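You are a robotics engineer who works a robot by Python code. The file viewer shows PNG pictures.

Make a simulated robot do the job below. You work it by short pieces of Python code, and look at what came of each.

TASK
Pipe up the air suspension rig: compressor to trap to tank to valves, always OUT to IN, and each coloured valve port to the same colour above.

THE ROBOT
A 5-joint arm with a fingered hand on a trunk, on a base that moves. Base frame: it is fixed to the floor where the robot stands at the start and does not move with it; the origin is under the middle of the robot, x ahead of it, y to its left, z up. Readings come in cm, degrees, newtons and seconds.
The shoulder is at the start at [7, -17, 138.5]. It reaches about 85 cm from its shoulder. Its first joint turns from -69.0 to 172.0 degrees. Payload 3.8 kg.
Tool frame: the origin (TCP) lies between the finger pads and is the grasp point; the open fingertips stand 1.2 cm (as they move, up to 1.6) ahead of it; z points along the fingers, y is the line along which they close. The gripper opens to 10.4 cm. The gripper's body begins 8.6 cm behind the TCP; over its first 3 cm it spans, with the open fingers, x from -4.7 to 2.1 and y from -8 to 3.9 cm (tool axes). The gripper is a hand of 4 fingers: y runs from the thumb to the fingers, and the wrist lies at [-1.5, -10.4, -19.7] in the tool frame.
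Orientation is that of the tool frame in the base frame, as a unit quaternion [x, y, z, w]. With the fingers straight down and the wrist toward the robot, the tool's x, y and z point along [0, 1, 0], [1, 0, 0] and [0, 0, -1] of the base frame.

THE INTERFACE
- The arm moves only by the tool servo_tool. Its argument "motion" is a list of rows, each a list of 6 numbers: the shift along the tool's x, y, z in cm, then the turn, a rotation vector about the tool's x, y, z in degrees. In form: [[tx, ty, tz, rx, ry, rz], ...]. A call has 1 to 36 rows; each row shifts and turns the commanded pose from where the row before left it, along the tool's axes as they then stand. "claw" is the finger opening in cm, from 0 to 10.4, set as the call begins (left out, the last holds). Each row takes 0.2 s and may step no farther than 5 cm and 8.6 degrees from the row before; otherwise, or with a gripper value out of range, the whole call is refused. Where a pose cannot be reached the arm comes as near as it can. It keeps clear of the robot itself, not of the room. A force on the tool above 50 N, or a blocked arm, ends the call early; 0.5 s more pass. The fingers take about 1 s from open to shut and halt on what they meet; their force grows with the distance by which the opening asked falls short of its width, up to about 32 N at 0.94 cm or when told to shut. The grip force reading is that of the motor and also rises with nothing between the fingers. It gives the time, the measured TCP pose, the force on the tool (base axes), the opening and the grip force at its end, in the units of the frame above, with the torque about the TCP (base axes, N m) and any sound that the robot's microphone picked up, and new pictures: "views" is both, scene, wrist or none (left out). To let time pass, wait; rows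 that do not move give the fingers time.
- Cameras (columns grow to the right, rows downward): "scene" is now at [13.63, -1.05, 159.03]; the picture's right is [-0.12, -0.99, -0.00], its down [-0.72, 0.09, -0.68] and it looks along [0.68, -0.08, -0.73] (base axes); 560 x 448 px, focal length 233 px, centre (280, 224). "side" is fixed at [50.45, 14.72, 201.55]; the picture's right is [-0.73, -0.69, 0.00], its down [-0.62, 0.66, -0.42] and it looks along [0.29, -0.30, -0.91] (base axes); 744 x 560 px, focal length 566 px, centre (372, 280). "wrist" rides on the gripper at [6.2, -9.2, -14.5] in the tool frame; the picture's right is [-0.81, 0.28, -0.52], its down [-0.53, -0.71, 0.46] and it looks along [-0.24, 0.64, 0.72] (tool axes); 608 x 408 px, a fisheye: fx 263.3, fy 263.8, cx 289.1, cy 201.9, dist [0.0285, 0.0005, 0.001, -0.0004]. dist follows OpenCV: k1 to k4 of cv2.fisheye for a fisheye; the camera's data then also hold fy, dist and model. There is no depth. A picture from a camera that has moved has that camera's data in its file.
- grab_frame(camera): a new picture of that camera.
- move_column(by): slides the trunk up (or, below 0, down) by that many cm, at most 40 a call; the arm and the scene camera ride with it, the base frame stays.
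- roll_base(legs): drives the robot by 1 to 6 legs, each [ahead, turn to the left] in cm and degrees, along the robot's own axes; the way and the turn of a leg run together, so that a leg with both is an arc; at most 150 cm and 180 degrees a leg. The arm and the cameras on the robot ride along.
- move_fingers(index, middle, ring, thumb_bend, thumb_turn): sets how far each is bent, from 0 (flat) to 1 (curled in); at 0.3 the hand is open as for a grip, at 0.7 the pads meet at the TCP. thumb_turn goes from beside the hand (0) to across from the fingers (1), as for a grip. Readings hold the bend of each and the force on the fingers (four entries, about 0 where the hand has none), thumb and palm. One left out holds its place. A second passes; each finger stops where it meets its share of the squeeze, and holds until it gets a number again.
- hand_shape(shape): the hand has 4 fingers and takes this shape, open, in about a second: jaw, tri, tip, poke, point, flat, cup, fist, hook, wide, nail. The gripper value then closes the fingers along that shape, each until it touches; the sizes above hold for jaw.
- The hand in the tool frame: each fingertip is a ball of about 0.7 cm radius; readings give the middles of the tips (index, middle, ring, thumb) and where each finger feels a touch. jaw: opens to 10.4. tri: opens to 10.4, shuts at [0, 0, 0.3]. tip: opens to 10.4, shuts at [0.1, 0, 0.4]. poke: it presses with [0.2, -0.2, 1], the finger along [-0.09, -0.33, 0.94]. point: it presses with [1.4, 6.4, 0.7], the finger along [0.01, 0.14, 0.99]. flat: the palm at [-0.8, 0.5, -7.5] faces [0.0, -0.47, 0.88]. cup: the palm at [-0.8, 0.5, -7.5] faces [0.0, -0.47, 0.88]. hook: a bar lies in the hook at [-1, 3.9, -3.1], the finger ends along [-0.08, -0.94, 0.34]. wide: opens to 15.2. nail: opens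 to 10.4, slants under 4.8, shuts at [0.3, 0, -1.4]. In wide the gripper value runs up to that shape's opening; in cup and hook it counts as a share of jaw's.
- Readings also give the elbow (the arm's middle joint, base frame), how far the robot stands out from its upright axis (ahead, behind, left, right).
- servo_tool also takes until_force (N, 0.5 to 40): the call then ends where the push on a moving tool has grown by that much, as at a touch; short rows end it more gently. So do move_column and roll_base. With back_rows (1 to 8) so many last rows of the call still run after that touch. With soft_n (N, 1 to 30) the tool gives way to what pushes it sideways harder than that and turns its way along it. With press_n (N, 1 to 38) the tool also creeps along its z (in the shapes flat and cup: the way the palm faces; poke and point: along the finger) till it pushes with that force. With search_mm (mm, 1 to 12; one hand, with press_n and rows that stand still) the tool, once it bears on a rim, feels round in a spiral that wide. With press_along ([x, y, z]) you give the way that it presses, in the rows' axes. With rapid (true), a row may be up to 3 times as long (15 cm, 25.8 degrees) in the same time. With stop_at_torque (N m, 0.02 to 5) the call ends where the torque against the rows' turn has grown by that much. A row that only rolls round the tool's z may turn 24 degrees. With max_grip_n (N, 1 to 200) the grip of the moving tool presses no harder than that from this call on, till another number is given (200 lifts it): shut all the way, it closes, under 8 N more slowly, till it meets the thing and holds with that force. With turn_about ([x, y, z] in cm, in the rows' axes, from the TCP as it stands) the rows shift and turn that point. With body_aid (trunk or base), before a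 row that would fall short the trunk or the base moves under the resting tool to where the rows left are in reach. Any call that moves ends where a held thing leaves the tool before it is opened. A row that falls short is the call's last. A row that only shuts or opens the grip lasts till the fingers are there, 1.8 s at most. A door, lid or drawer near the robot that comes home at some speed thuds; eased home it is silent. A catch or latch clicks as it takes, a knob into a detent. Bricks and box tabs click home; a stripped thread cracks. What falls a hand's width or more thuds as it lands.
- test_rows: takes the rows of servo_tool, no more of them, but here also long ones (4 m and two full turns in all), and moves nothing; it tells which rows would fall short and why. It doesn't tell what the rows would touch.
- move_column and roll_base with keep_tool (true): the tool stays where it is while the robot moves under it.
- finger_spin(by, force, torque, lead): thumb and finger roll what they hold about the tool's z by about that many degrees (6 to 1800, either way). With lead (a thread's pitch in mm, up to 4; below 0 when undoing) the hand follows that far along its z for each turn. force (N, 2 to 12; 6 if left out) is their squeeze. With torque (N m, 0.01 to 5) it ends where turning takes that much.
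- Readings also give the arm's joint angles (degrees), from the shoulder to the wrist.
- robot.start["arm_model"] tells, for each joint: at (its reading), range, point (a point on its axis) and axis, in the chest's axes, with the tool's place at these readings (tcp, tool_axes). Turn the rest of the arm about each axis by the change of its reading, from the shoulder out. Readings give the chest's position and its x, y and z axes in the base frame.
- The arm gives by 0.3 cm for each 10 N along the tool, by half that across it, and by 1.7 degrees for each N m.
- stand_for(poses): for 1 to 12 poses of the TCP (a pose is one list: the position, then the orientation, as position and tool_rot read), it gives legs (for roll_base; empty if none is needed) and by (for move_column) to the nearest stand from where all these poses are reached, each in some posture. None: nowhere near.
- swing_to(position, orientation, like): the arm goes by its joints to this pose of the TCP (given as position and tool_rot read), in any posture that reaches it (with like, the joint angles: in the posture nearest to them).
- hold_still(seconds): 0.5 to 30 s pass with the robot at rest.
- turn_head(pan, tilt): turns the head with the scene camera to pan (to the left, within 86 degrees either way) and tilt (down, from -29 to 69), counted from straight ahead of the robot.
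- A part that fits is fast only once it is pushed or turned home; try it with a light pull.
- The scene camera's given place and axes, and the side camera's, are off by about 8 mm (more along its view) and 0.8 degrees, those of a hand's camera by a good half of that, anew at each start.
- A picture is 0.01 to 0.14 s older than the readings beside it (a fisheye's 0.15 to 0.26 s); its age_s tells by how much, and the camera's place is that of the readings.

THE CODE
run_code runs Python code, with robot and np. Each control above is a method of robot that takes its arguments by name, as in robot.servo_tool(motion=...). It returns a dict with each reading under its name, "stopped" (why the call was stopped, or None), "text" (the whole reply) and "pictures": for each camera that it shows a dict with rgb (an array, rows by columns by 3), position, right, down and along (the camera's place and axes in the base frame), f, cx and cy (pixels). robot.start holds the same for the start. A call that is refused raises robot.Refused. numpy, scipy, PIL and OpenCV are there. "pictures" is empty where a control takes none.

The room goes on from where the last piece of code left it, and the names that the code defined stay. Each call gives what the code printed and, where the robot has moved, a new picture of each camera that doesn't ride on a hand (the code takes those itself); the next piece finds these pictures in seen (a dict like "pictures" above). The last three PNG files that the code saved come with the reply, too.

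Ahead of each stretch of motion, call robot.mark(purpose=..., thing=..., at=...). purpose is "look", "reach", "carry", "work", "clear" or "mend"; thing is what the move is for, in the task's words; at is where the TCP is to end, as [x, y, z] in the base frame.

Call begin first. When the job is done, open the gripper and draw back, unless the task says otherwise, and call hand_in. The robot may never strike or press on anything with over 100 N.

Request:
begin()

```text
The code runs in /workdir/runs/start0.
time_s: 0.0
position: [32.81, -15.97, 97.99]
tool_rot: [0.709, 0.705, -0.003, 0.002]
force: [-0.5, 0.2, -1.1]
wrist_torque: [0.0, 0.05, 0.0]
grip_width: 10.35
grasp_force: 0.1
shape: jaw
bend: [0.3, 0.3, 0.3, 0.3, 0.97]
finger forces: [0.0, 0.1, 0.1, 0.1, 0.0, 0.1]
fingertips: [[0.64, 5.77, 0.33], [-1.04, 5.9, 0.4], [-2.83, 5.89, -0.05], [0.07, -5.88, 0.17]]
joint angles: [-23.1, 1.0, 0.0, 143.3, 0.0, -83.2, 0.9]
elbow: [-3.58, -17.63, 106.26]
trunk travel left (down, up): [-83.8, 10.2]
robot x, y, heading: [-0.38, -0.06, -0.0]
stands out: [40.5, 27.2, 30.9, 30.9]
chest position: [0.01, -0.02, 138.48]
chest axes: [[1.0, 0.0, 0.0], [0.0, 1.0, 0.0001], [0.0, -0.0001, 1.0]]
head pan, tilt: [-6.8, 46.9]
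at 0 s; pictures: scene, side
```

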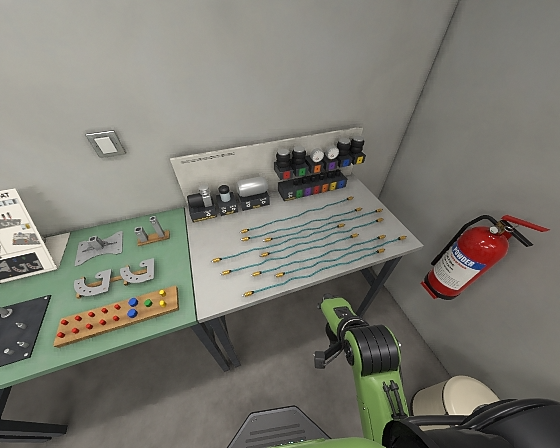

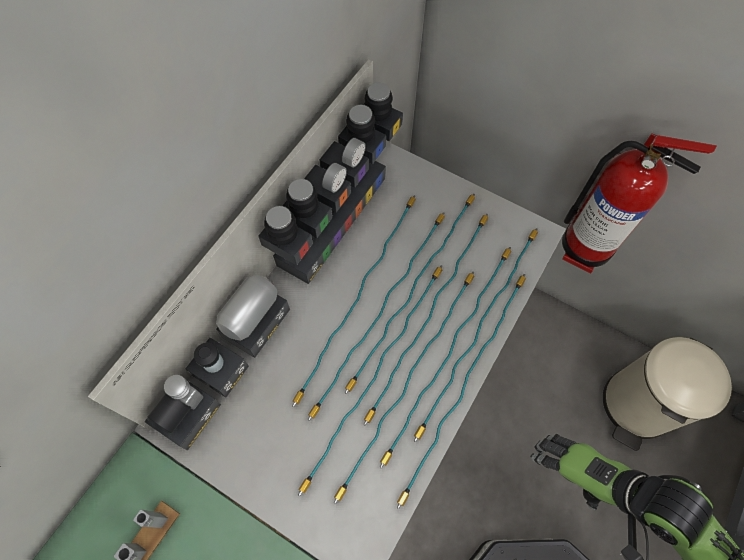

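```python
import numpy as np, cv2, json, os
from PIL import Image
s=robot.start
for k,v in s.items():
    if k!='pictures': print(k, ':', v)
for k,p in s['pictures'].items():
    print(k,{a:(b if a!='rgb' else b.shape) for a,b in p.items()})
def crop(p,box,sc,name):
    im=Image.fromarray(p['rgb'] if isinstance(p,dict) else p).crop(box)
    im=im.resize((im.width*sc,im.height*sc),Image.LANCZOS); im.save(name)
crop(s['pictures']['scene'],(160,115,440,325),5,'a.png')
crop(s['pictures']['side'],(130,70,430,460),4,'b.png')
print(os.listdir('.'))
```

```text
stopped : None
text : time_s: 0.0
position: [32.81, -15.97, 97.99]
tool_rot: [0.709, 0.705, -0.003, 0.002]
force: [-0.5, 0.2, -1.1]
wrist_torque: [0.0, 0.05, 0.0]
grip_width: 10.35
grasp_force: 0.1
shape: jaw
bend: [0.3, 0.3, 0.3, 0.3, 0.97]
finger forces: [0.0, 0.1, 0.1, 0.1, 0.0, 0.1]
fingertips: [[0.64, 5.77, 0.33], [-1.04, 5.9, 0.4], [-2.83, 5.89, -0.05], [0.07, -5.88, 0.17]]
joint angles: [-23.1, 1.0, 0.0, 143.3, 0.0, -83.2, 0.9]
elbow: [-3.58, -17.63, 106.26]
trunk travel left (down, up): [-83.8, 10.2]
robot x, y, heading: [-0.38, -0.06, -0.0]
stands out: [40.5, 27.2, 30.9, 30.9]
chest position: [0.01, -0.02, 138.48]
chest axes: [[1.0, 0.0, 0.0], [0.0, 1.0, 0.0001], [0.0, -0.0001, 1.0]]
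head pan, tilt: [-6.8, 46.9]
time_s : 0.0
position : [32.81, -15.97, 97.99]
tool_rot : [0.709, 0.705, -0.003, 0.002]
force : [-0.5, 0.2, -1.1]
wrist_torque : [0.0, 0.05, 0.0]
grip_width : 10.35
grasp_force : 0.1
shape : jaw
bend : [0.3, 0.3, 0.3, 0.3, 0.97]
finger forces : [0.0, 0.1, 0.1, 0.1, 0.0, 0.1]
fingertips : [[0.64, 5.77, 0.33], [-1.04, 5.9, 0.4], [-2.83, 5.89, -0.05], [0.07, -5.88, 0.17]]
joint angles : [-23.1, 1.0, 0.0, 143.3, 0.0, -83.2, 0.9]
elbow : [-3.58, -17.63, 106.26]
trunk travel left (down, up) : [-83.8, 10.2]
robot x, y, heading : [-0.38, -0.06, -0.0]
stands out : [40.5, 27.2, 30.9, 30.9]
chest position : [0.01, -0.02, 138.48]
chest axes : [[1.0, 0.0, 0.0], [0.0, 1.0, 0.0001], [0.0, -0.0001, 1.0]]
head pan, tilt : [-6.8, 46.9]
arm_model : {'at': [-23.08, 1.05, 0.0, 143.26, 0.0, -83.17, 0.89], 'range': [[-66.0, 170.0], [-23.0, 147.0], [0.0, 0.0], [2.0, 144.0], [0.0, 0.0], [-115.0, 115.0], [-172.0, 172.0]], 'point': [[7.0, -10.02, 0.01], [7.0, -16.94, 0.01], [3.01, -17.13, -9.36], [-3.58, -17.56, -32.38], [5.75, -17.46, -30.39], [22.41, -17.18, -20.7], [25.72, -17.23, -25.09]], 'axis': [[0.0, -1.0, 0.0001], [-0.9199, 0.0001, 0.3921], [0.0, 0.0, 0.0], [0.0072, -0.9998, 0.0169], [0.0, 0.0, 0.0], [0.0072, -0.9998, 0.0169], [0.6019, -0.0092, -0.7985]], 'slides': [False, False, False, False, False, False, False], 'tcp': [32.87, -15.89, -40.44], 'tool_axes': [[0.0052, 1.0, -0.0076], [1.0, -0.0052, 0.0002], [0.0001, -0.0076, -1.0]]}
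scene {'position': array([ 13.63,  -1.05, 159.03]), 'right': array([-1.189e-01, -9.929e-01, -1.000e-04]), 'down': array([-0.7248,  0.0869, -0.6834]), 'along': array([ 0.6786, -0.0812, -0.73  ]), 'f': 233.1, 'cx': 280.0, 'cy': 224.0, 'age_s': 0.029, 'rgb': (448, 560, 3)}
wrist {'position': array([ 23.69,  -9.3 , 112.58]), 'right': array([ 0.2717, -0.8081,  0.5227]), 'down': array([-0.7154, -0.5329, -0.4519]), 'along': array([ 0.6438, -0.2511, -0.7229]), 'f': 263.3, 'cx': 289.1, 'cy': 201.9, 'fy': 263.8, 'dist': array([ 0.0285,  0.0005,  0.001 , -0.0004]), 'model': 'fisheye', 'age_s': 0.222, 'rgb': (408, 608, 3)}
side {'position': array([ 50.45,  14.72, 201.55]), 'right': array([-0.7278, -0.6858,  0.    ]), 'down': array([-0.6237,  0.6619, -0.4158]), 'along': array([ 0.2852, -0.3026, -0.9095]), 'f': 565.5, 'cx': 372.0, 'cy': 280.0, 'age_s': 0.043, 'rgb': (560, 744, 3)}
['now.json', '.link', '.new', 'a.png', '.mark', '.shown', 'printed.txt', 'pics', 'b.png']
at 0 s; pictures: a.png, b.png
```

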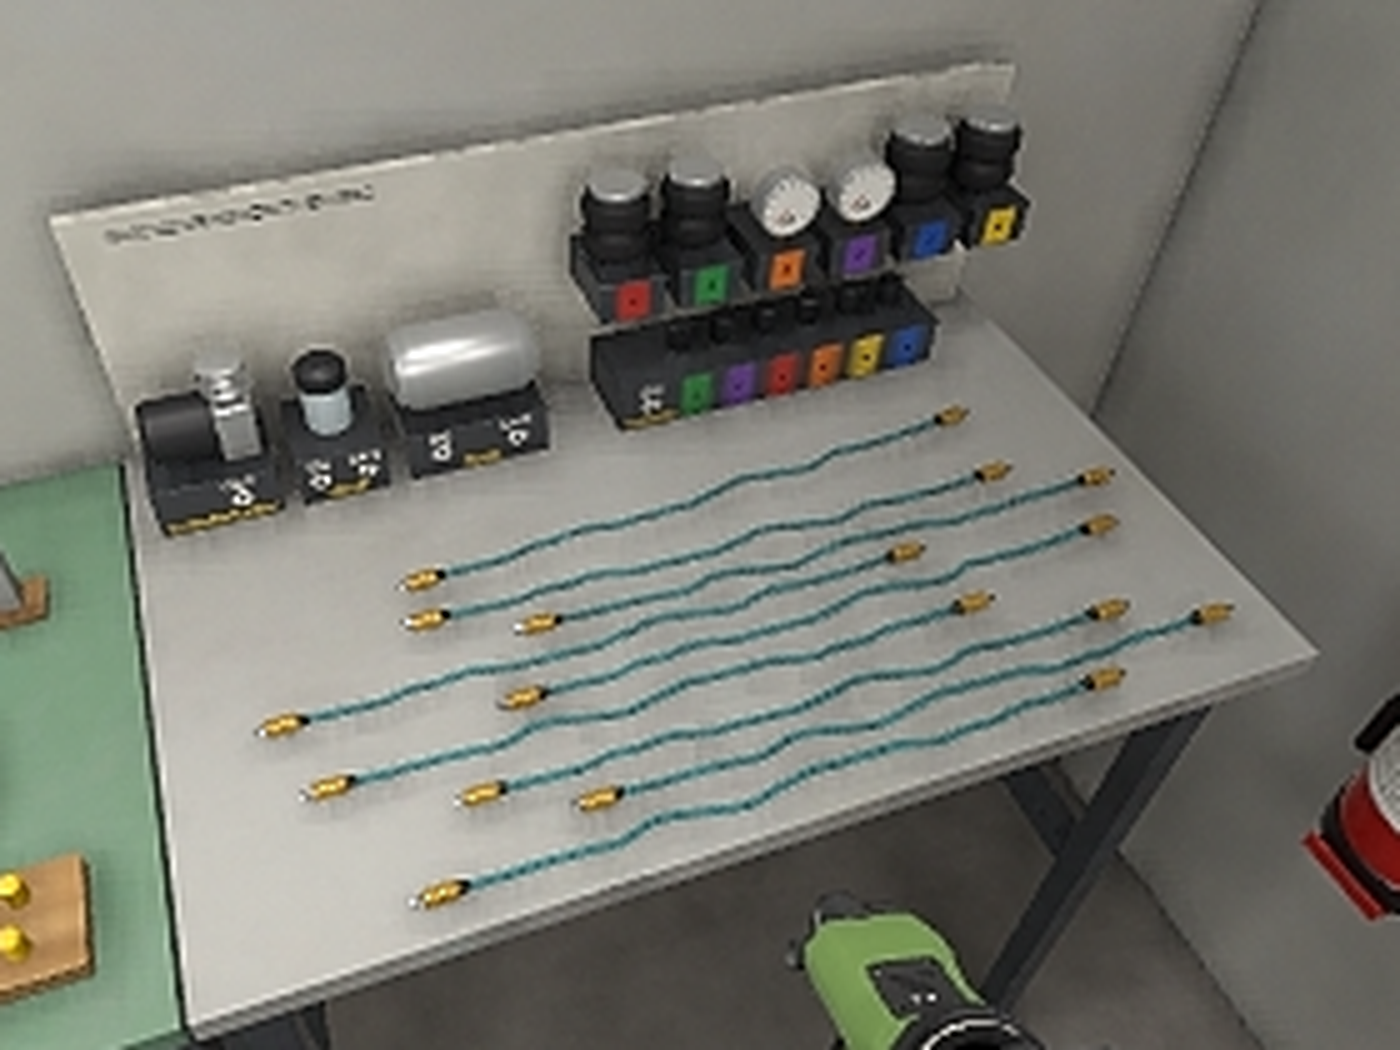

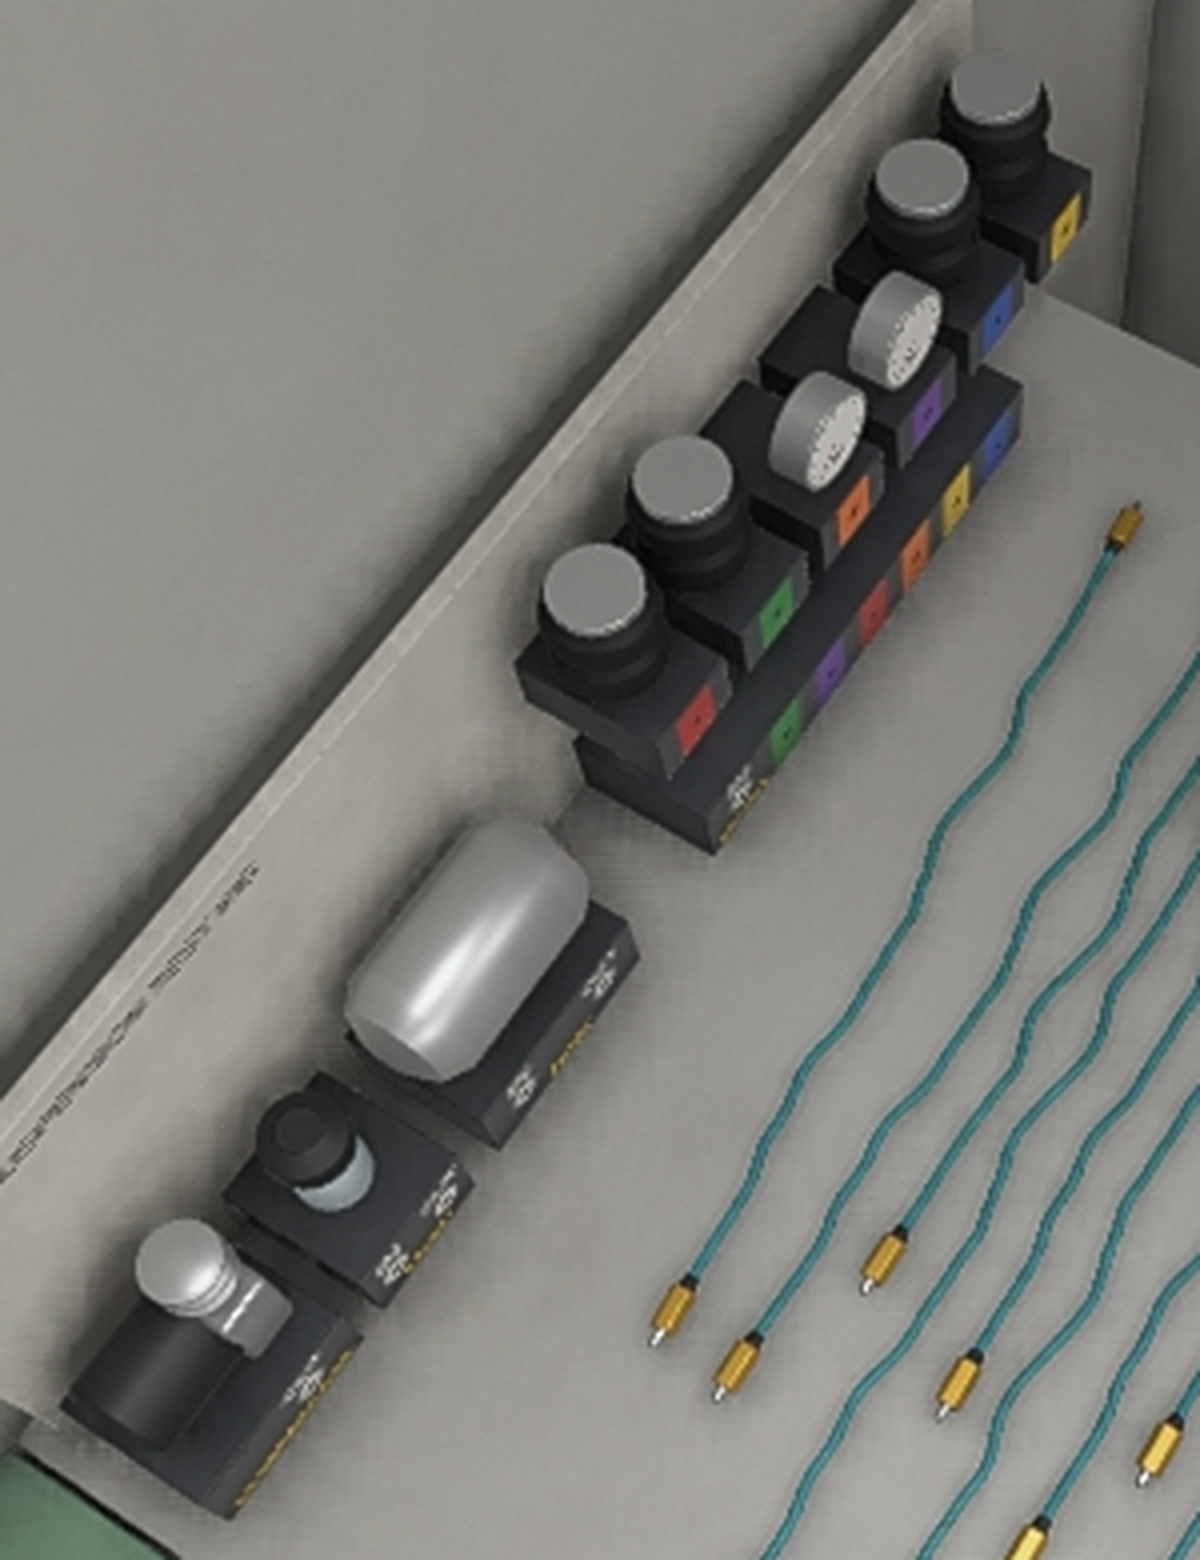

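```python
def grab(cam,n=1):
    ims=[]
    for i in range(n):
        r=robot.grab_frame(camera=cam)
        p=r['pictures'][cam]
        ims.append(p['rgb'].astype(np.float32))
    p=dict(p); p['rgb']=np.clip(np.mean(ims,0)+.5,0,255).astype(np.uint8); p['raw']=ims
    return p
r=robot.grab_frame(camera='side'); print(r.keys()); print(r['text'])
side0=grab('side',6); scene0=grab('scene',6); wrist0=grab('wrist',2)
print(np.abs(side0['raw'][0]-side0['raw'][1]).mean())
crop(side0,(270,170,560,530),4,'a.png')
crop(wrist0,(0,0,608,408),2,'b.png')
```

```text
dict_keys(['stopped', 'text', 'taken', 'pictures'])
taken
0.8003552
at 0 s; pictures: a.png, b.png
```

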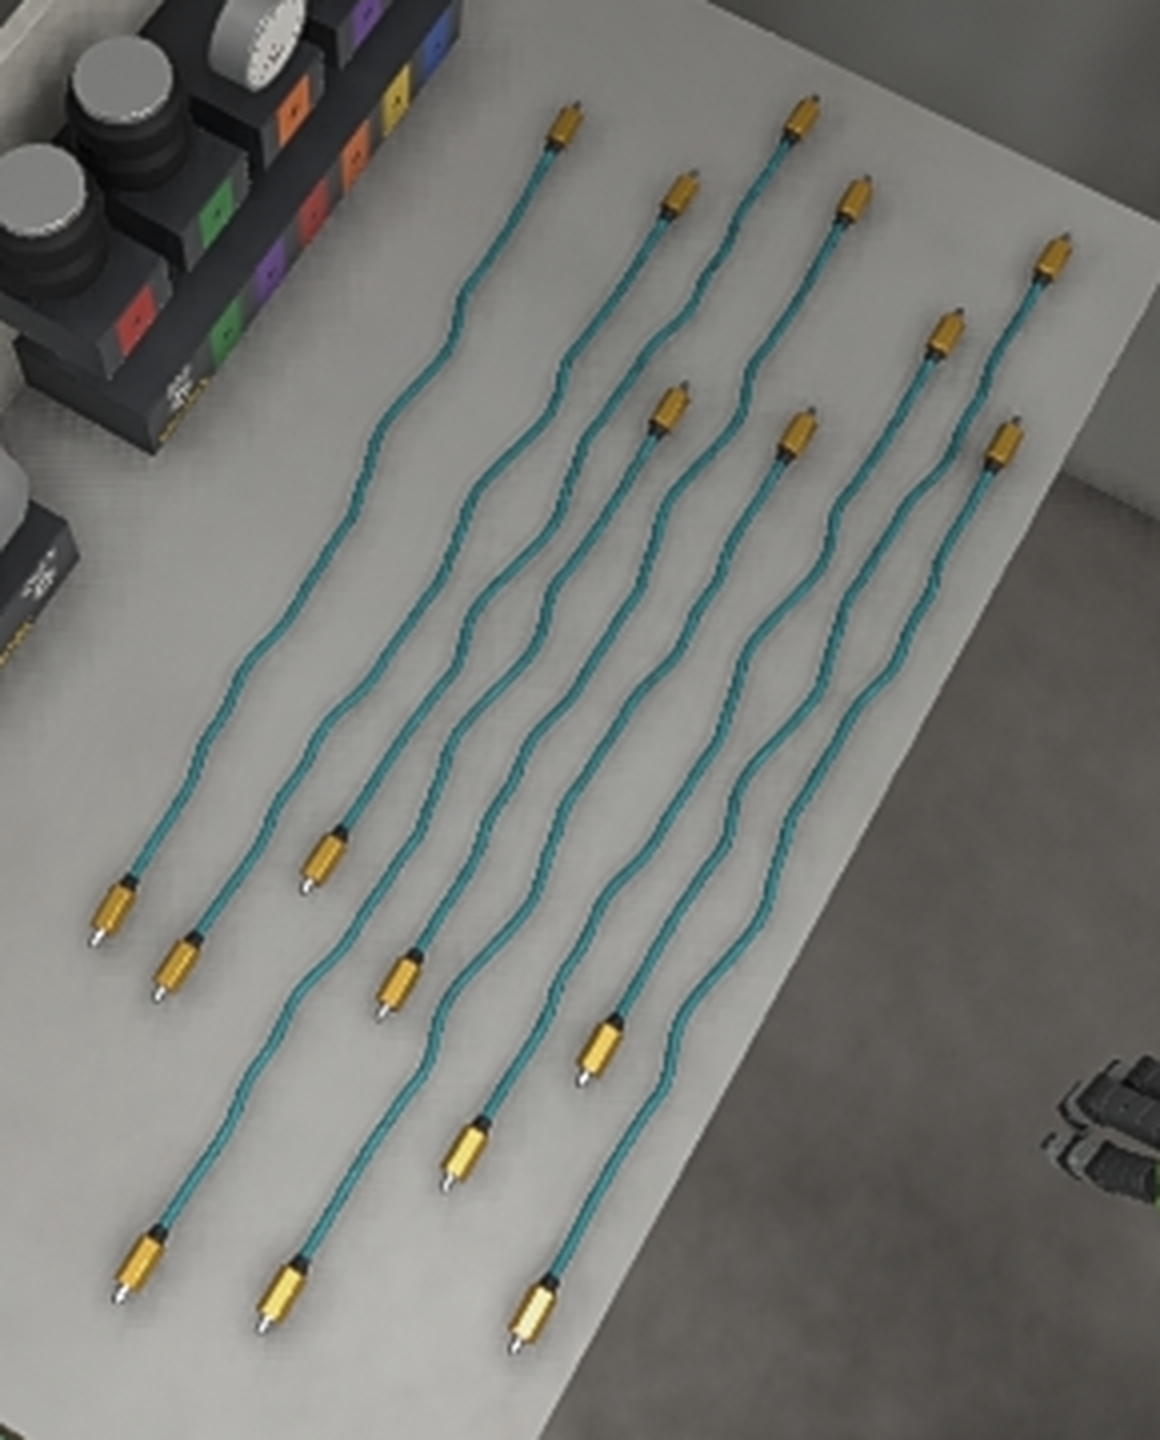

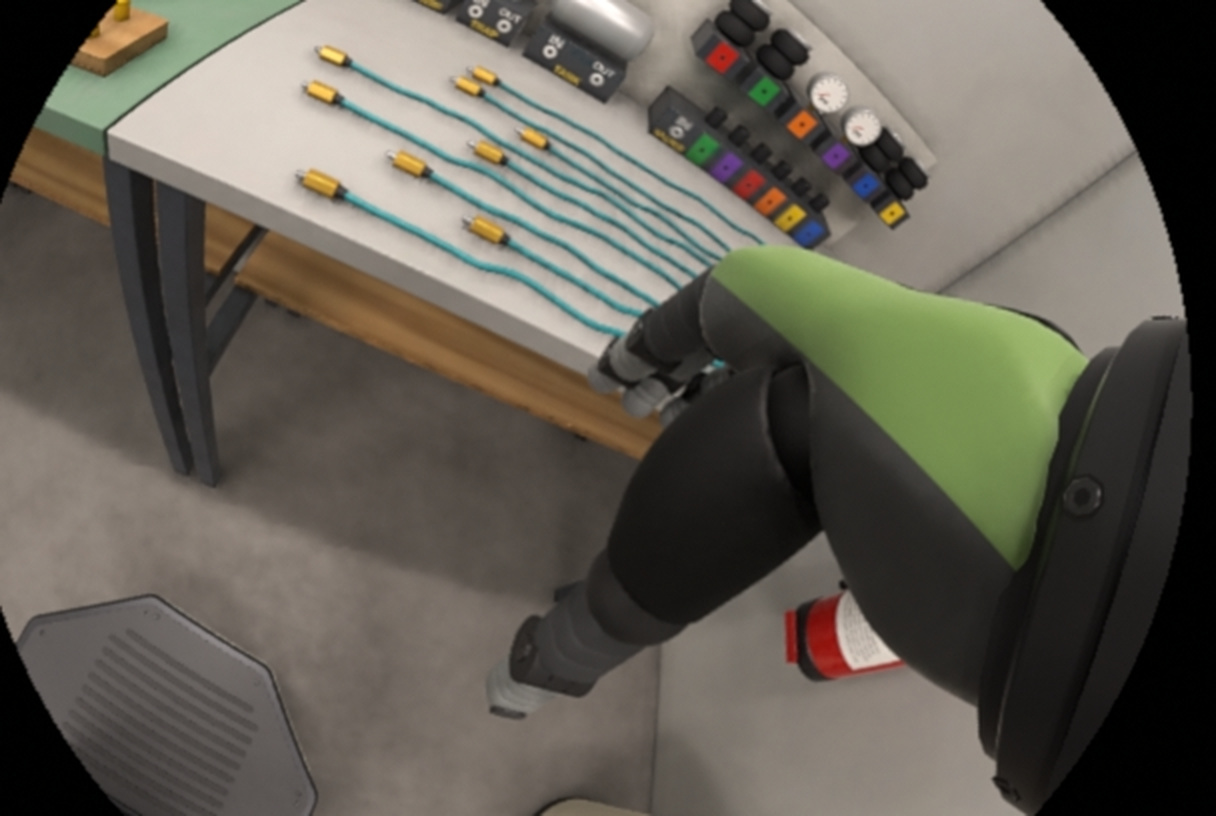

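```python
from scipy import ndimage as ndi
from scipy.spatial.transform import Rotation as Rot
from scipy.optimize import least_squares
np.set_printoptions(precision=2,suppress=True,linewidth=160)
def camR(p):
    M=np.array([p['right'],p['down'],p['along']],float).T
    u,_,vt=np.linalg.svd(M); return u@vt
def ray(p,uv):
    u,v=uv
    x=(u-p['cx'])/p['f']; y=(v-p['cy'])/p.get('fy',p['f'])
    if p.get('model')=='fisheye':
        rd=np.hypot(x,y); k=p['dist']; th=rd
        for i in range(12): th=rd/(1+k[0]*th**2+k[1]*th**4+k[2]*th**6+k[3]*th**8)
        d=np.array([np.sin(th)*x/max(rd,1e-9),np.sin(th)*y/max(rd,1e-9),np.cos(th)])
    else:
        d=np.array([x,y,1.]); d/=np.linalg.norm(d)
    return np.array(p['position'],float),camR(p)@d
def proj(p,X):
    X=np.atleast_2d(np.array(X,float))
    c=(X-p['position'])@camR(p)
    if p.get('model')=='fisheye':
        r=np.hypot(c[:,0],c[:,1]); th=np.arctan2(r,c[:,2]); k=p['dist']
        rd=th*(1+k[0]*th**2+k[1]*th**4+k[2]*th**6+k[3]*th**8)
        x=c[:,0]/np.maximum(r,1e-9)*rd; y=c[:,1]/np.maximum(r,1e-9)*rd
    else: x=c[:,0]/c[:,2]; y=c[:,1]/c[:,2]
    o=np.stack([x*p['f']+p['cx'],y*p.get('fy',p['f'])+p['cy']],1)
    return o[0] if len(o)==1 else o
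def tri(rays):
    A=np.zeros((3,3)); b=np.zeros(3)
    for o,d in rays:
        P=np.eye(3)-np.outer(d,d); A+=P; b+=P@o
    X=np.linalg.solve(A,b)
    return X,[np.linalg.norm(np.cross(X-o,d)) for o,d in rays]
def onplane(p,uv,z,n=(0,0,1)):
    o,d=ray(p,uv); n=np.array(n,float); return o+d*(z-o@n)/(d@n)
def brass(p,minpx=6):
    hsv=cv2.cvtColor(p['rgb'],cv2.COLOR_RGB2HSV)
    m=(hsv[...,0]>=13)&(hsv[...,0]<=30)&(hsv[...,1]>90)&(hsv[...,2]>60)
    l,n=ndi.label(m,np.ones((3,3))); out=[]
    for i in range(1,n+1):
        ys,xs=np.nonzero(l==i)
        if len(ys)>=minpx: out.append((xs.mean(),ys.mean(),len(ys)))
    return out
for nm,p in (('side',side0),('scene',scene0),('wrist',wrist0)):
    print(nm,[(round(a,1),round(b,1),c) for a,b,c in brass(p)])
crop(wrist0,(130,0,490,190),4,'b.png')
crop(scene0,(180,130,380,230),8,'a.png')
```

```text
side [(np.float64(395.7), np.float64(126.6), 84), (np.float64(653.2), np.float64(153.9), 67), (np.float64(368.5), np.float64(194.6), 90), (np.float64(470.3), np.float64(199.2), 54), (np.float64(411.1), np.float64(201.0), 51), (np.float64(440.0), np.float64(218.0), 53), (np.float64(483.5), np.float64(219.3), 57), (np.float64(533.2), np.float64(234.1), 57), (np.float64(506.3), np.float64(253.0), 57), (np.float64(437.3), np.float64(271.7), 64), (np.float64(469.2), np.float64(277.9), 63), (np.float64(520.7), np.float64(280.7), 67), (np.float64(350.6), np.float64(384.1), 79), (np.float64(298.1), np.float64(396.8), 88), (np.float64(314.0), np.float64(410.8), 90), (np.float64(369.4), np.float64(415.3), 88), (np.float64(419.7), np.float64(431.5), 90), (np.float64(386.0), np.float64(457.4), 91), (np.float64(304.7), np.float64(485.1), 101), (np.float64(340.3), np.float64(492.6), 96), (np.float64(400.7), np.float64(496.0), 25), (np.float64(405.3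), np.float64(498.9), 26), (np.float64(155.3), np.float64(530.7), 893)]
scene [(np.float64(359.2), np.float64(159.8), 39), (np.float64(332.0), np.float64(186.0), 53), (np.float64(290.7), np.float64(198.3), 9), (np.float64(350.1), np.float64(197.8), 11), (np.float64(256.1), np.float64(206.4), 8), (np.float64(358.4), np.float64(208.8), 13), (np.float64(379.2), np.float64(210.0), 12), (np.float64(228.8), np.float64(212.8), 9), (np.float64(204.8), np.float64(218.5), 24), (np.float64(379.5), np.float64(219.4), 16), (np.float64(499.8), np.float64(224.9), 31), (np.float64(27.4), np.float64(225.8), 13), (np.float64(340.9), np.float64(224.9), 16), (np.float64(244.2), np.float64(230.6), 20), (np.float64(154.4), np.float64(238.2), 182), (np.float64(354.5), np.float64(235.0), 16), (np.float64(381.5), np.float64(236.5), 18), (np.float64(402.3), np.float64(237.3), 19), (np.float64(244.9), np.float64(238.6), 21), (np.float64(267.4), np.float64(239.4), 20), (np.float64(380.8), np.float64(250.2), 20), (np.float64(264.5), np.float64(254.2), 24), (np.float64(216.1), np.float64(259.6), 24), (np.float64(140.2), np.float64(271.8), 40), (np.float64(225.9), np.float64(272.0), 26), (np.float64(256.0), np.float64(273.3), 23), (np.float64(279.3), np.float64(274.4), 25), (np.float64(115.6), np.float64(278.7), 38), (np.float64(94.6), np.float64(284.1), 46), (np.float64(118.5), np.float64(315.9), 2553), (np.float64(248.1), np.float64(293.3), 30), (np.float64(78.2), np.float64(296.1), 10)]
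wrist [(np.float64(59.3), np.float64(18.8), 1010), (np.float64(215.6), np.float64(1.7), 43), (np.float64(241.7), np.float64(14.1), 71), (np.float64(166.1), np.float64(27.5), 94), (np.float64(237.9), np.float64(40.3), 170), (np.float64(283.0), np.float64(37.1), 68), (np.float64(160.6), np.float64(45.8), 118), (np.float64(405.0), np.float64(53.5), 8), (np.float64(31.3), np.float64(87.1), 1427), (np.float64(266.9), np.float64(69.0), 92), (np.float64(334.1), np.float64(69.8), 67), (np.float64(421.8), np.float64(69.3), 6), (np.float64(244.2), np.float64(76.0), 110), (np.float64(204.4), np.float64(81.6), 143), (np.float64(160.1), np.float64(91.4), 179), (np.float64(445.7), np.float64(106.2), 124), (np.float64(394.7), np.float64(108.3), 165), (np.float64(110.7), np.float64(117.9), 562), (np.float64(243.2), np.float64(114.7), 155), (np.float64(220.0), np.float64(171.1), 6530)]
at 0 s; pictures: b.png, a.png
```

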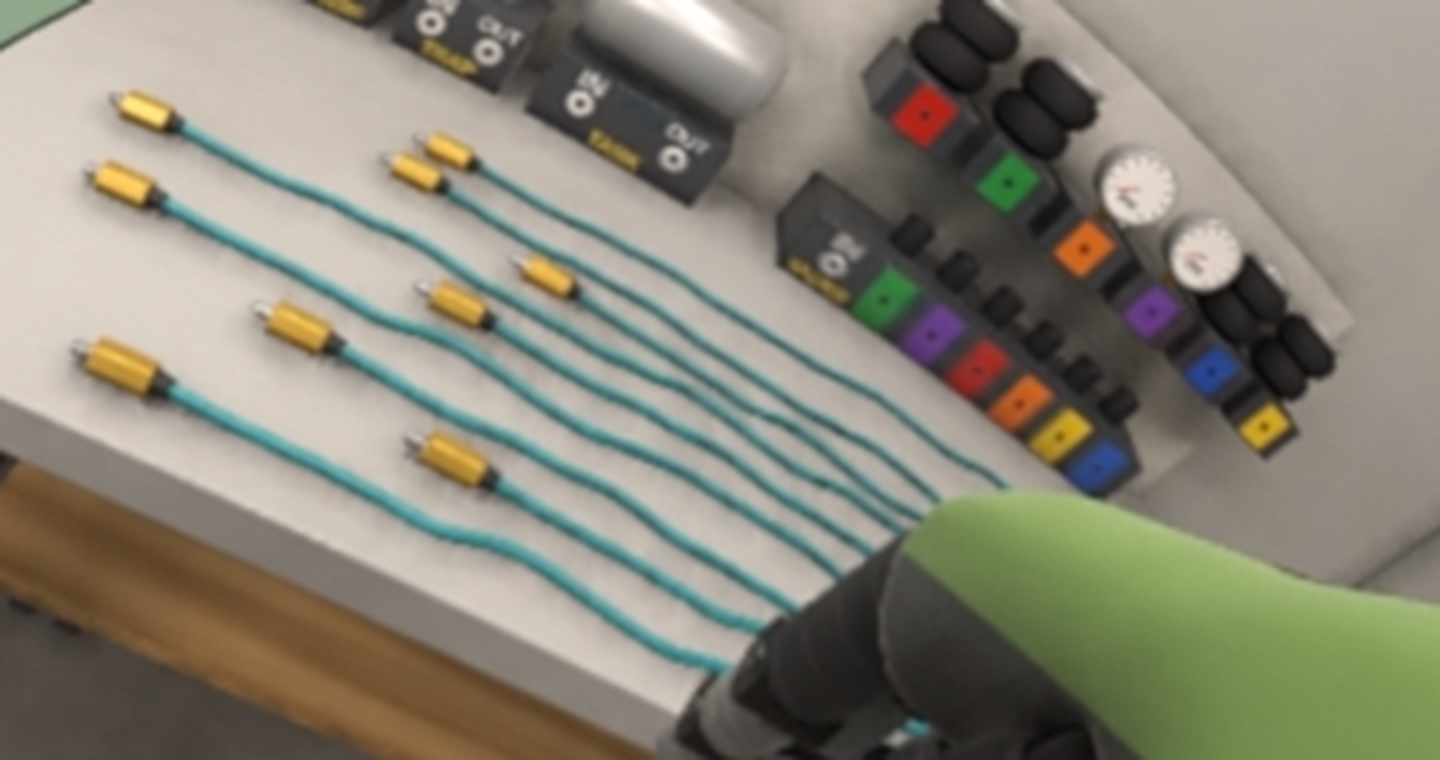

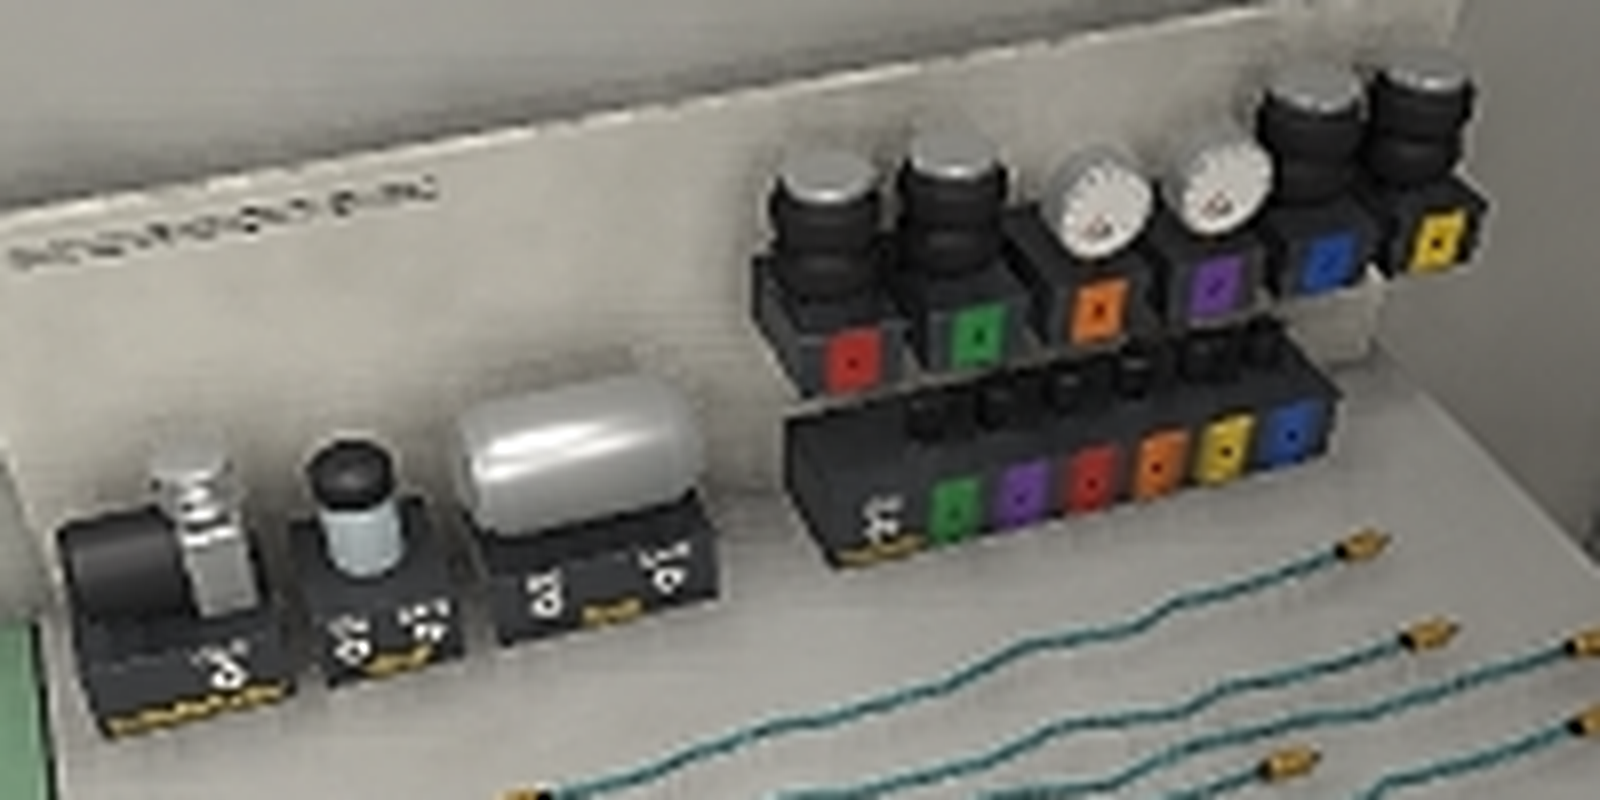

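```python
obs={}
sideL=[(298.1,396.8),(314.0,410.8),(350.6,384.1),(304.7,485.1),(369.4,415.3),(340.3,492.6),(386.0,457.4),(419.7,431.5),(403,497.5)]
sideR=[(411.1,201.0),(440.0,218.0),(470.3,199.2),(437.3,271.7),(483.5,219.3),(469.2,277.9),(506.3,253.0),(533.2,234.1),(520.7,280.7)]
scL=[(244.2,230.6),(244.9,238.6),(267.4,239.4),(216.1,259.6),(264.5,254.2),(225.9,272),(256,273.3),(279.3,274.4),(248.1,293.3)]
scR=[(350.1,197.8),(358.4,208.8),(379.2,210),(340.9,224.9),(379.5,219.4),(354.5,235),(381.5,236.5),(402.3,237.3),(380.8,250.2)]
wL=[(242,37.5),(233.6,42.8),(266.9,69),(166.1,27.5),(244.2,76),(160.6,45.8),(204.4,81.6),(243.2,114.7),(160.1,91.4)]
for i in range(9):
    obs[f'L{i+1}']={'side':np.add(sideL[i],.5),'scene':np.add(scL[i],.5),'wrist':np.add(wL[i],.5)}
    obs[f'R{i+1}']={'side':np.add(sideR[i],.5),'scene':np.add(scR[i],.5)}
sc=lambda x,y:np.array([180+x/8,130+y/8]); sd=lambda x,y:np.array([130+x/4,70+y/4]); wr=lambda x,y:np.array([130+x/4,y/4])
P={'cOUT':(sc(228,675),sd(311,1388),None),'tIN':(sc(353,650),sd(396,1270),wr(431,22)),'tOUT':(sc(430,630),sd(447,1200),wr(488,52)),
'kIN':(sc(547,603),sd(525,1094),wr(580,103)),'kOUT':(sc(670,578),sd(603,987),wr(674,158)),'vIN':(sc(884,526),sd(742,793),wr(833,264)),
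'lG':(sc(955,512),sd(787,735),wr(884,299)),'lP':(sc(1023,497),sd(831,672),wr(932,335)),'lR':(sc(1092,483),sd(874,613),wr(977,370)),'lO':(sc(1158,467),sd(916,557),wr(1020,404)),'lY':(sc(1226,451),sd(957,500),wr(1059,437)),'lB':(sc(1291,435),sd(996,446),wr(1097,468)),
'uR':(sc(853,362),sd(697,720),wr(925,115)),'uG':(sc(979,335),sd(778,613),wr(1008,183)),'uO':(sc(1099,311),sd(854,512),wr(1084,249)),'uP':(sc(1216,287),sd(928,413),wr(1152,312)),'uB':(sc(1328,263),sd(998,320),wr(1211,372)),'uY':(sc(1437,242),sd(1066,229),wr(1264,427))}
for k,(a,b,c) in P.items():
    obs[k]={'scene':a,'side':b}
    if c is not None: obs[k]['wrist']=c
cams={'side':side0,'scene':scene0,'wrist':wrist0}
def adj(p,d):
    q={k:v for k,v in p.items() if k!='raw'}
    R0=camR(p); R=R0@Rot.from_rotvec(np.radians(d[3:6])).as_matrix()
    q['position']=np.array(p['position'])+R0@d[:3]; q['right'],q['down'],q['along']=R.T
    return q
names=list(obs)
X0=np.array([tri([ray(cams[c],uv) for c,uv in obs[n].items()])[0] for n in names])
def res(x):
    cs={c:adj(cams[c],x[6*i:6*i+6]) for i,c in enumerate(cams)}
    X=x[18:].reshape(-1,3); r=[]
    for n,Xi in zip(names,X):
        for c,uv in obs[n].items(): r+=list((proj(cs[c],Xi)-uv)/0.35)
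    for i,c in enumerate(cams):
        k=.55 if c=='wrist' else 1
        r+=list(x[6*i:6*i+3]/(np.array([.5,.5,.9])*k))+list(x[6*i+3:6*i+6]/(.5*k))
    zs=X[:18,2]; r+=list((zs-zs.mean())/0.05)
    for sl in (slice(18,30),slice(30,36)):
        zs=X[sl,2]; r+=list((zs-zs.mean())/0.05)
    return np.array(r)
sol=least_squares(res,np.r_[np.zeros(18),X0.ravel()])
print(sol.cost, sol.x[:18].reshape(3,6))
W=dict(zip(names,sol.x[18:].reshape(-1,3)))
for n in names: print(n,W[n])
dcam={c:sol.x[6*i:6*i+6] for i,c in enumerate(cams)}
```

```text
14.192583246852537 [[ 0.18 -0.12  0.35 -0.19  0.43 -0.2 ]
 [-0.23  0.2  -1.01  0.12  0.51  0.5 ]
 [ 0.03 -0.06  0.26  0.1   0.05 -0.3 ]]
L1 [78.14  5.32 87.37]
R1 [ 92.4  -45.06  87.37]
L2 [73.78  5.12 87.37]
R2 [ 84.45 -46.23  87.37]
L3 [72.25 -3.83 87.37]
R3 [ 82.57 -55.14  87.37]
L4 [65.04 16.09 87.36]
R4 [ 75.91 -35.29  87.37]
L5 [65.13 -1.9  87.37]
R5 [ 76.88 -52.93  87.37]
L6 [59.17 12.41 87.36]
R6 [ 69.78 -39.02  87.37]
L7 [57.25  1.8  87.37]
R7 [ 67.61 -49.61  87.37]
L8 [55.75 -6.38 87.37]
R8 [ 66.11 -57.76  87.37]
L9 [49.99  4.93 87.37]
R9 [ 61.07 -46.35  87.37]
cOUT [87.76 20.34 89.35]
tIN [89.17 13.66 89.33]
tOUT [90.03  9.57 89.34]
kIN [91.36  3.06 89.34]
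kOUT [92.76 -3.79 89.34]
vIN [ 95.55 -16.63  89.33]
lG [ 96.3  -20.9   89.35]
lP [ 97.31 -25.35  89.34]
lR [ 98.21 -29.74  89.33]
lO [ 99.06 -34.08  89.34]
lY [100.01 -38.51  89.33]
lB [100.93 -42.86  89.34]
uR [ 95.19 -14.57 101.38]
uG [ 96.63 -21.63 101.37]
uO [ 98.06 -28.64 101.37]
uP [ 99.54 -35.74 101.37]
uB [100.99 -42.74 101.36]
uY [102.46 -49.81 101.36]
at 0 s; pictures: none, as the robot has not moved
```

```python
import time
print(os.cpu_count())
ports=[n for n in names[18:]]
Pp=np.array([W[n] for n in ports]); c=Pp[:,:2].mean(0); _,_,vt=np.linalg.svd(Pp[:,:2]-c)
vv=vt[0]*np.sign(vt[0][1]); PSI=np.degrees(np.arctan2(-vv[0],vv[1])); print('psi',PSI)
RG=Rot.from_euler('z',PSI,degrees=True).as_matrix()   # rig axes in base frame
g=lambda X:np.array(X,float)@RG      # base->rig
b=lambda X:np.array(X,float)@RG.T    # rig->base
for n in names: print(n,g(W[n]))
sideC=adj(side0,dcam['side']); sceneC=adj(scene0,dcam['scene']); wristC=adj(wrist0,dcam['wrist'])
ZT=86.67
print('table corners',g(onplane(sideC,(565,227),ZT)),g(onplane(sceneC,(423,245.5),ZT)),g(onplane(sceneC,(198,320),ZT)),g(onplane(sideC,(405,530),ZT)),g(onplane(sideC,(135,433),ZT)))
def T2(a,c): 
    X,e=tri([ray(sceneC,a),ray(sideC,c)]); return g(X),np.round(e,2)
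print('board TL',T2((170.5,158),(88.5,397)),'board TR',T2((362.5,128),(373,61)))
print('bellow R top',T2(sc(828,175),sd(595,590)),'bellow Y',T2(sc(1423,75),sd(995,88)))
print('gauge O',T2(sc(1103,210),sd(835,438)),'comp top',T2(sc(190,462),sd(180,1260)),'trap top',T2(sc(348,462),sd(293,1128)))
print('valve block FL bottom',T2(sc(835,568),sd(716,855)),'tank FL bot',T2(sc(503,645),sd(500,1150)),'comp FL bot',T2(sc(105,740),sd(230,1520)))
print('upper R FL bot',T2(sc(808,400),sd(668,778)), 'upper R BL top',T2(sc(755,256),sd(516,662)))
print('base deck',[ (tri([ray(sceneC,a),ray(wristC,c)])) for a,c in (((248,413),(19,308)),((296,405),(77,298)))])
print('extinguisher',T2((493,231),(650,160)),'bin',T2((468,396),(688,378)))
```

```text
2
psi 11.80427623348079
L1 [ 77.58 -10.78  87.37]
R1 [ 81.23 -63.01  87.37]
L2 [ 73.27 -10.08  87.37]
R2 [ 73.21 -62.53  87.37]
L3 [ 69.94 -18.53  87.37]
R3 [ 69.55 -70.86  87.37]
L4 [66.95  2.44 87.36]
R4 [ 67.09 -50.07  87.37]
L5 [ 63.36 -15.19  87.37]
R5 [ 64.43 -67.54  87.37]
L6 [60.46  0.04 87.36]
R6 [ 60.32 -52.47  87.37]
L7 [56.4  -9.95 87.37]
R7 [ 56.03 -62.39  87.37]
L8 [ 53.26 -17.65  87.37]
R8 [ 52.9  -70.07  87.37]
L9 [49.94 -5.4  87.37]
R9 [ 50.3  -57.87  87.37]
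cOUT [90.07  1.96 89.35]
tIN [90.08 -4.87 89.33]
tOUT [90.08 -9.05 89.34]
kIN [ 90.05 -15.7   89.34]
kOUT [ 90.02 -22.68  89.34]
vIN [ 90.12 -35.82  89.33]
lG [ 89.99 -40.16  89.35]
lP [ 90.07 -44.72  89.34]
lR [ 90.05 -49.2   89.33]
lO [ 89.99 -53.63  89.34]
lY [ 90.01 -58.15  89.33]
lB [ 90.03 -62.6   89.34]
uR [ 90.19 -33.73 101.38]
uG [ 90.16 -40.95 101.37]
uO [ 90.13 -48.1  101.37]
uP [ 90.13 -55.34 101.37]
uB [ 90.11 -62.49 101.36]
uY [ 90.11 -69.71 101.36]
table corners [ 47.53 -76.23  86.67] [ 47.39 -75.57  86.67] [47.03 11.4  86.67] [46.91 -0.82 86.67] [101.2   11.9   86.67]
board TL (array([100.04,   9.66, 112.6 ]), array([0., 0.])) board TR (array([ 99.14, -74.07, 112.01]), array([0.19, 0.19]))
bellow R top (array([ 94.96, -33.83, 109.68]), array([0.04, 0.04])) bellow Y (array([ 95.08, -69.84, 109.15]), array([0.16, 0.16]))
gauge O (array([ 91.14, -48.19, 107.03]), array([0.08, 0.08])) comp top (array([95.08,  0.8 , 99.93]), array([0.09, 0.09])) trap top (array([95.64, -7.01, 97.51]), array([0.09, 0.09]))
valve block FL bottom (array([ 89.93, -32.73,  87.23]), array([0.02, 0.02])) tank FL bot (array([ 90.08, -12.89,  87.12]), array([0.01, 0.01])) comp FL bot (array([90.29,  9.03, 86.75]), array([0.01, 0.01]))
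upper R FL bot (array([ 90.37, -31.13,  99.3 ]), array([0.05, 0.05])) upper R BL top (array([ 98.91, -31.07, 103.16]), array([0.01, 0.01]))
base deck [(array([19.16,  6.61, 74.21]), [np.float64(1.370034453957633), np.float64(1.3700344539576268)]), (array([21.47, -4.72, 89.4 ]), [np.float64(2.644120208189351), np.float64(2.6441202081893573)])]
extinguisher (array([ 39.03, -93.94,  97.54]), array([0.6, 0.6])) bin (array([  1.56, -70.64,  58.28]), array([0.68, 0.68]))
at 0 s; pictures: none, as the robot has not moved
```

```python
print('base deck',[ (tri([ray(sceneC,a),ray(wristC,c)])) for a,c in (((248,413),(77,298)),((296,405),(135,332)),((331,438),(157,398)))])
print('legs',g(onplane(wristC,(92,236),0)),g(onplane(wristC,(104,241),0)),g(onplane(sceneC,(223,371),0)),g(onplane(sceneC,(236,367),0)))
AM=robot.start['arm_model']
JI=[0,1,3,5,6]
at=np.array(AM['at'])[JI]; jp=np.array(AM['point'])[JI]; ja=np.array(AM['axis'])[JI]; ja/=np.linalg.norm(ja,axis=1)[:,None]
jr=np.array(AM['range'])[JI]
tcp0=np.array(AM['tcp']); R0=np.array(AM['tool_axes']).T
u_,_,vt=np.linalg.svd(R0); R0=u_@vt
def rotm(a,t):
    c,s=np.cos(t),np.sin(t); x,y,z=a; C=1-c
    return np.array([[c+x*x*C,x*y*C-z*s,x*z*C+y*s],[y*x*C+z*s,c+y*y*C,y*z*C-x*s],[z*x*C-y*s,z*y*C+x*s,c+z*z*C]])
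def fk_chest(q):
    R=np.eye(3); t=np.zeros(3); pts=[]
    for i in range(5):
        pts.append(R@jp[i]+t)
        Ri=rotm(ja[i],np.radians(q[i]-at[i]))
        t=R@(jp[i]-Ri@jp[i])+t; R=R@Ri
    return R@tcp0+t,R@R0,pts
print(fk_chest(at))
print(fk_chest(np.zeros(5)))
print('roll axis in tool',R0.T@ja[4],'wrist pitch pt in tool',R0.T@(jp[3]-tcp0),'roll pt',R0.T@(jp[4]-tcp0))
print(robot.test_rows(motion=[[10,0,0,0,0,0]]))
print(robot.test_rows(motion=[[-20,15,0,0,0,0],[0,0,0,0,0,60]]))
crop(wrist0,(230,120,450,380),5,'a.png')
crop(side0,(510,400,744,560),5,'b.png')
print([m for m in dir(robot) if not m.startswith('_')])
```

```text
base deck [(array([24.65, 12.53, 19.43]), [np.float64(0.38922459017831296), np.float64(0.38922459017831257)]), (array([24.82, -9.53, 23.83]), [np.float64(0.35519656284246903), np.float64(0.3551965628424708)]), (array([ 11.67, -20.9 ,  37.74]), [np.float64(0.46255365594501635), np.float64(0.462553655945014)])]
legs [53.07 15.42  0.  ] [53.2   9.73  0.  ] [52.79 18.07  0.  ] [52.28 10.41  0.  ]
(array([ 32.87, -15.89, -40.44]), array([[ 0.01,  1.  ,  0.  ],
       [ 1.  , -0.01, -0.01],
       [-0.01,  0.  , -1.  ]]), [array([  7.  , -10.02,   0.01]), array([  7.  , -16.94,   0.01]), array([ -3.58, -17.56, -32.38]), array([ 22.41, -17.18, -20.7 ]), array([ 25.72, -17.23, -25.09])])
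(array([  3.47, -15.45, -84.33]), array([[-0. ,  0.8, -0.6],
       [ 1. ,  0. , -0. ],
       [-0. , -0.6, -0.8]]), [array([  7.  , -10.02,   0.01]), array([  7.  , -16.94,   0.01]), array([  9.96, -16.94, -33.94]), array([  7.  , -16.94, -62.28]), array([  7.  , -16.94, -67.78])])
roll axis in tool [-0.   0.6  0.8] wrist pitch pt in tool [ -1.49 -10.45 -19.73] roll pt [ -1.49  -7.14 -15.34]
{'stopped': None, 'text': 'would fall short: row 1 (row 1: joint 3 at its end (1 is at the shoulder); short by 9.7 cm and 0.0 degrees; no clear posture reaches the last pose from here; with body_aid the robot looks for a place from which the rows are in reach)\nfingertips at the last pose, as now bent (base frame): [[38.7, -5.3, 97.7], [38.8, -7.0, 97.6], [38.8, -8.7, 98.0], [27.0, -5.9, 97.8]]', 'would fall short': 'row 1 (row 1: joint 3 at its end (1 is at the shoulder); short by 9.7 cm and 0.0 degrees; no clear posture reaches the last pose from here; with body_aid the robot looks for a place from which the rows are in reach)', 'fingertips at the last pose, as now bent (base frame)': [[38.7, -5.3, 97.7], [38.8, -7.0, 97.6], [38.8, -8.7, 98.0], [27.0, -5.9, 97.8]], 'pictures': {}}
{'stopped': None, 'text': 'would fall short: row 1, 2 (row 1: joint 3 at its end (1 is at the shoulder); short by 24.5 cm and 0.0 degrees; no clear posture reaches the last pose from here; with body_aid the robot looks for a place from which the rows are in reach)\nfingertips at the last pose, as now bent (base frame): [[51.2, -40.7, 98.0], [49.7, -41.6, 97.9], [48.3, -42.5, 98.3], [44.8, -30.9, 98.0]]', 'would fall short': 'row 1, 2 (row 1: joint 3 at its end (1 is at the shoulder); short by 24.5 cm and 0.0 degrees; no clear posture reaches the last pose from here; with body_aid the robot looks for a place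 from which the rows are in reach)', 'fingertips at the last pose, as now bent (base frame)': [[51.2, -40.7, 98.0], [49.7, -41.6, 97.9], [48.3, -42.5, 98.3], [44.8, -30.9, 98.0]], 'pictures': {}}
['Refused', 'start']
at 0 s; pictures: scene, side, a.png, b.png
```

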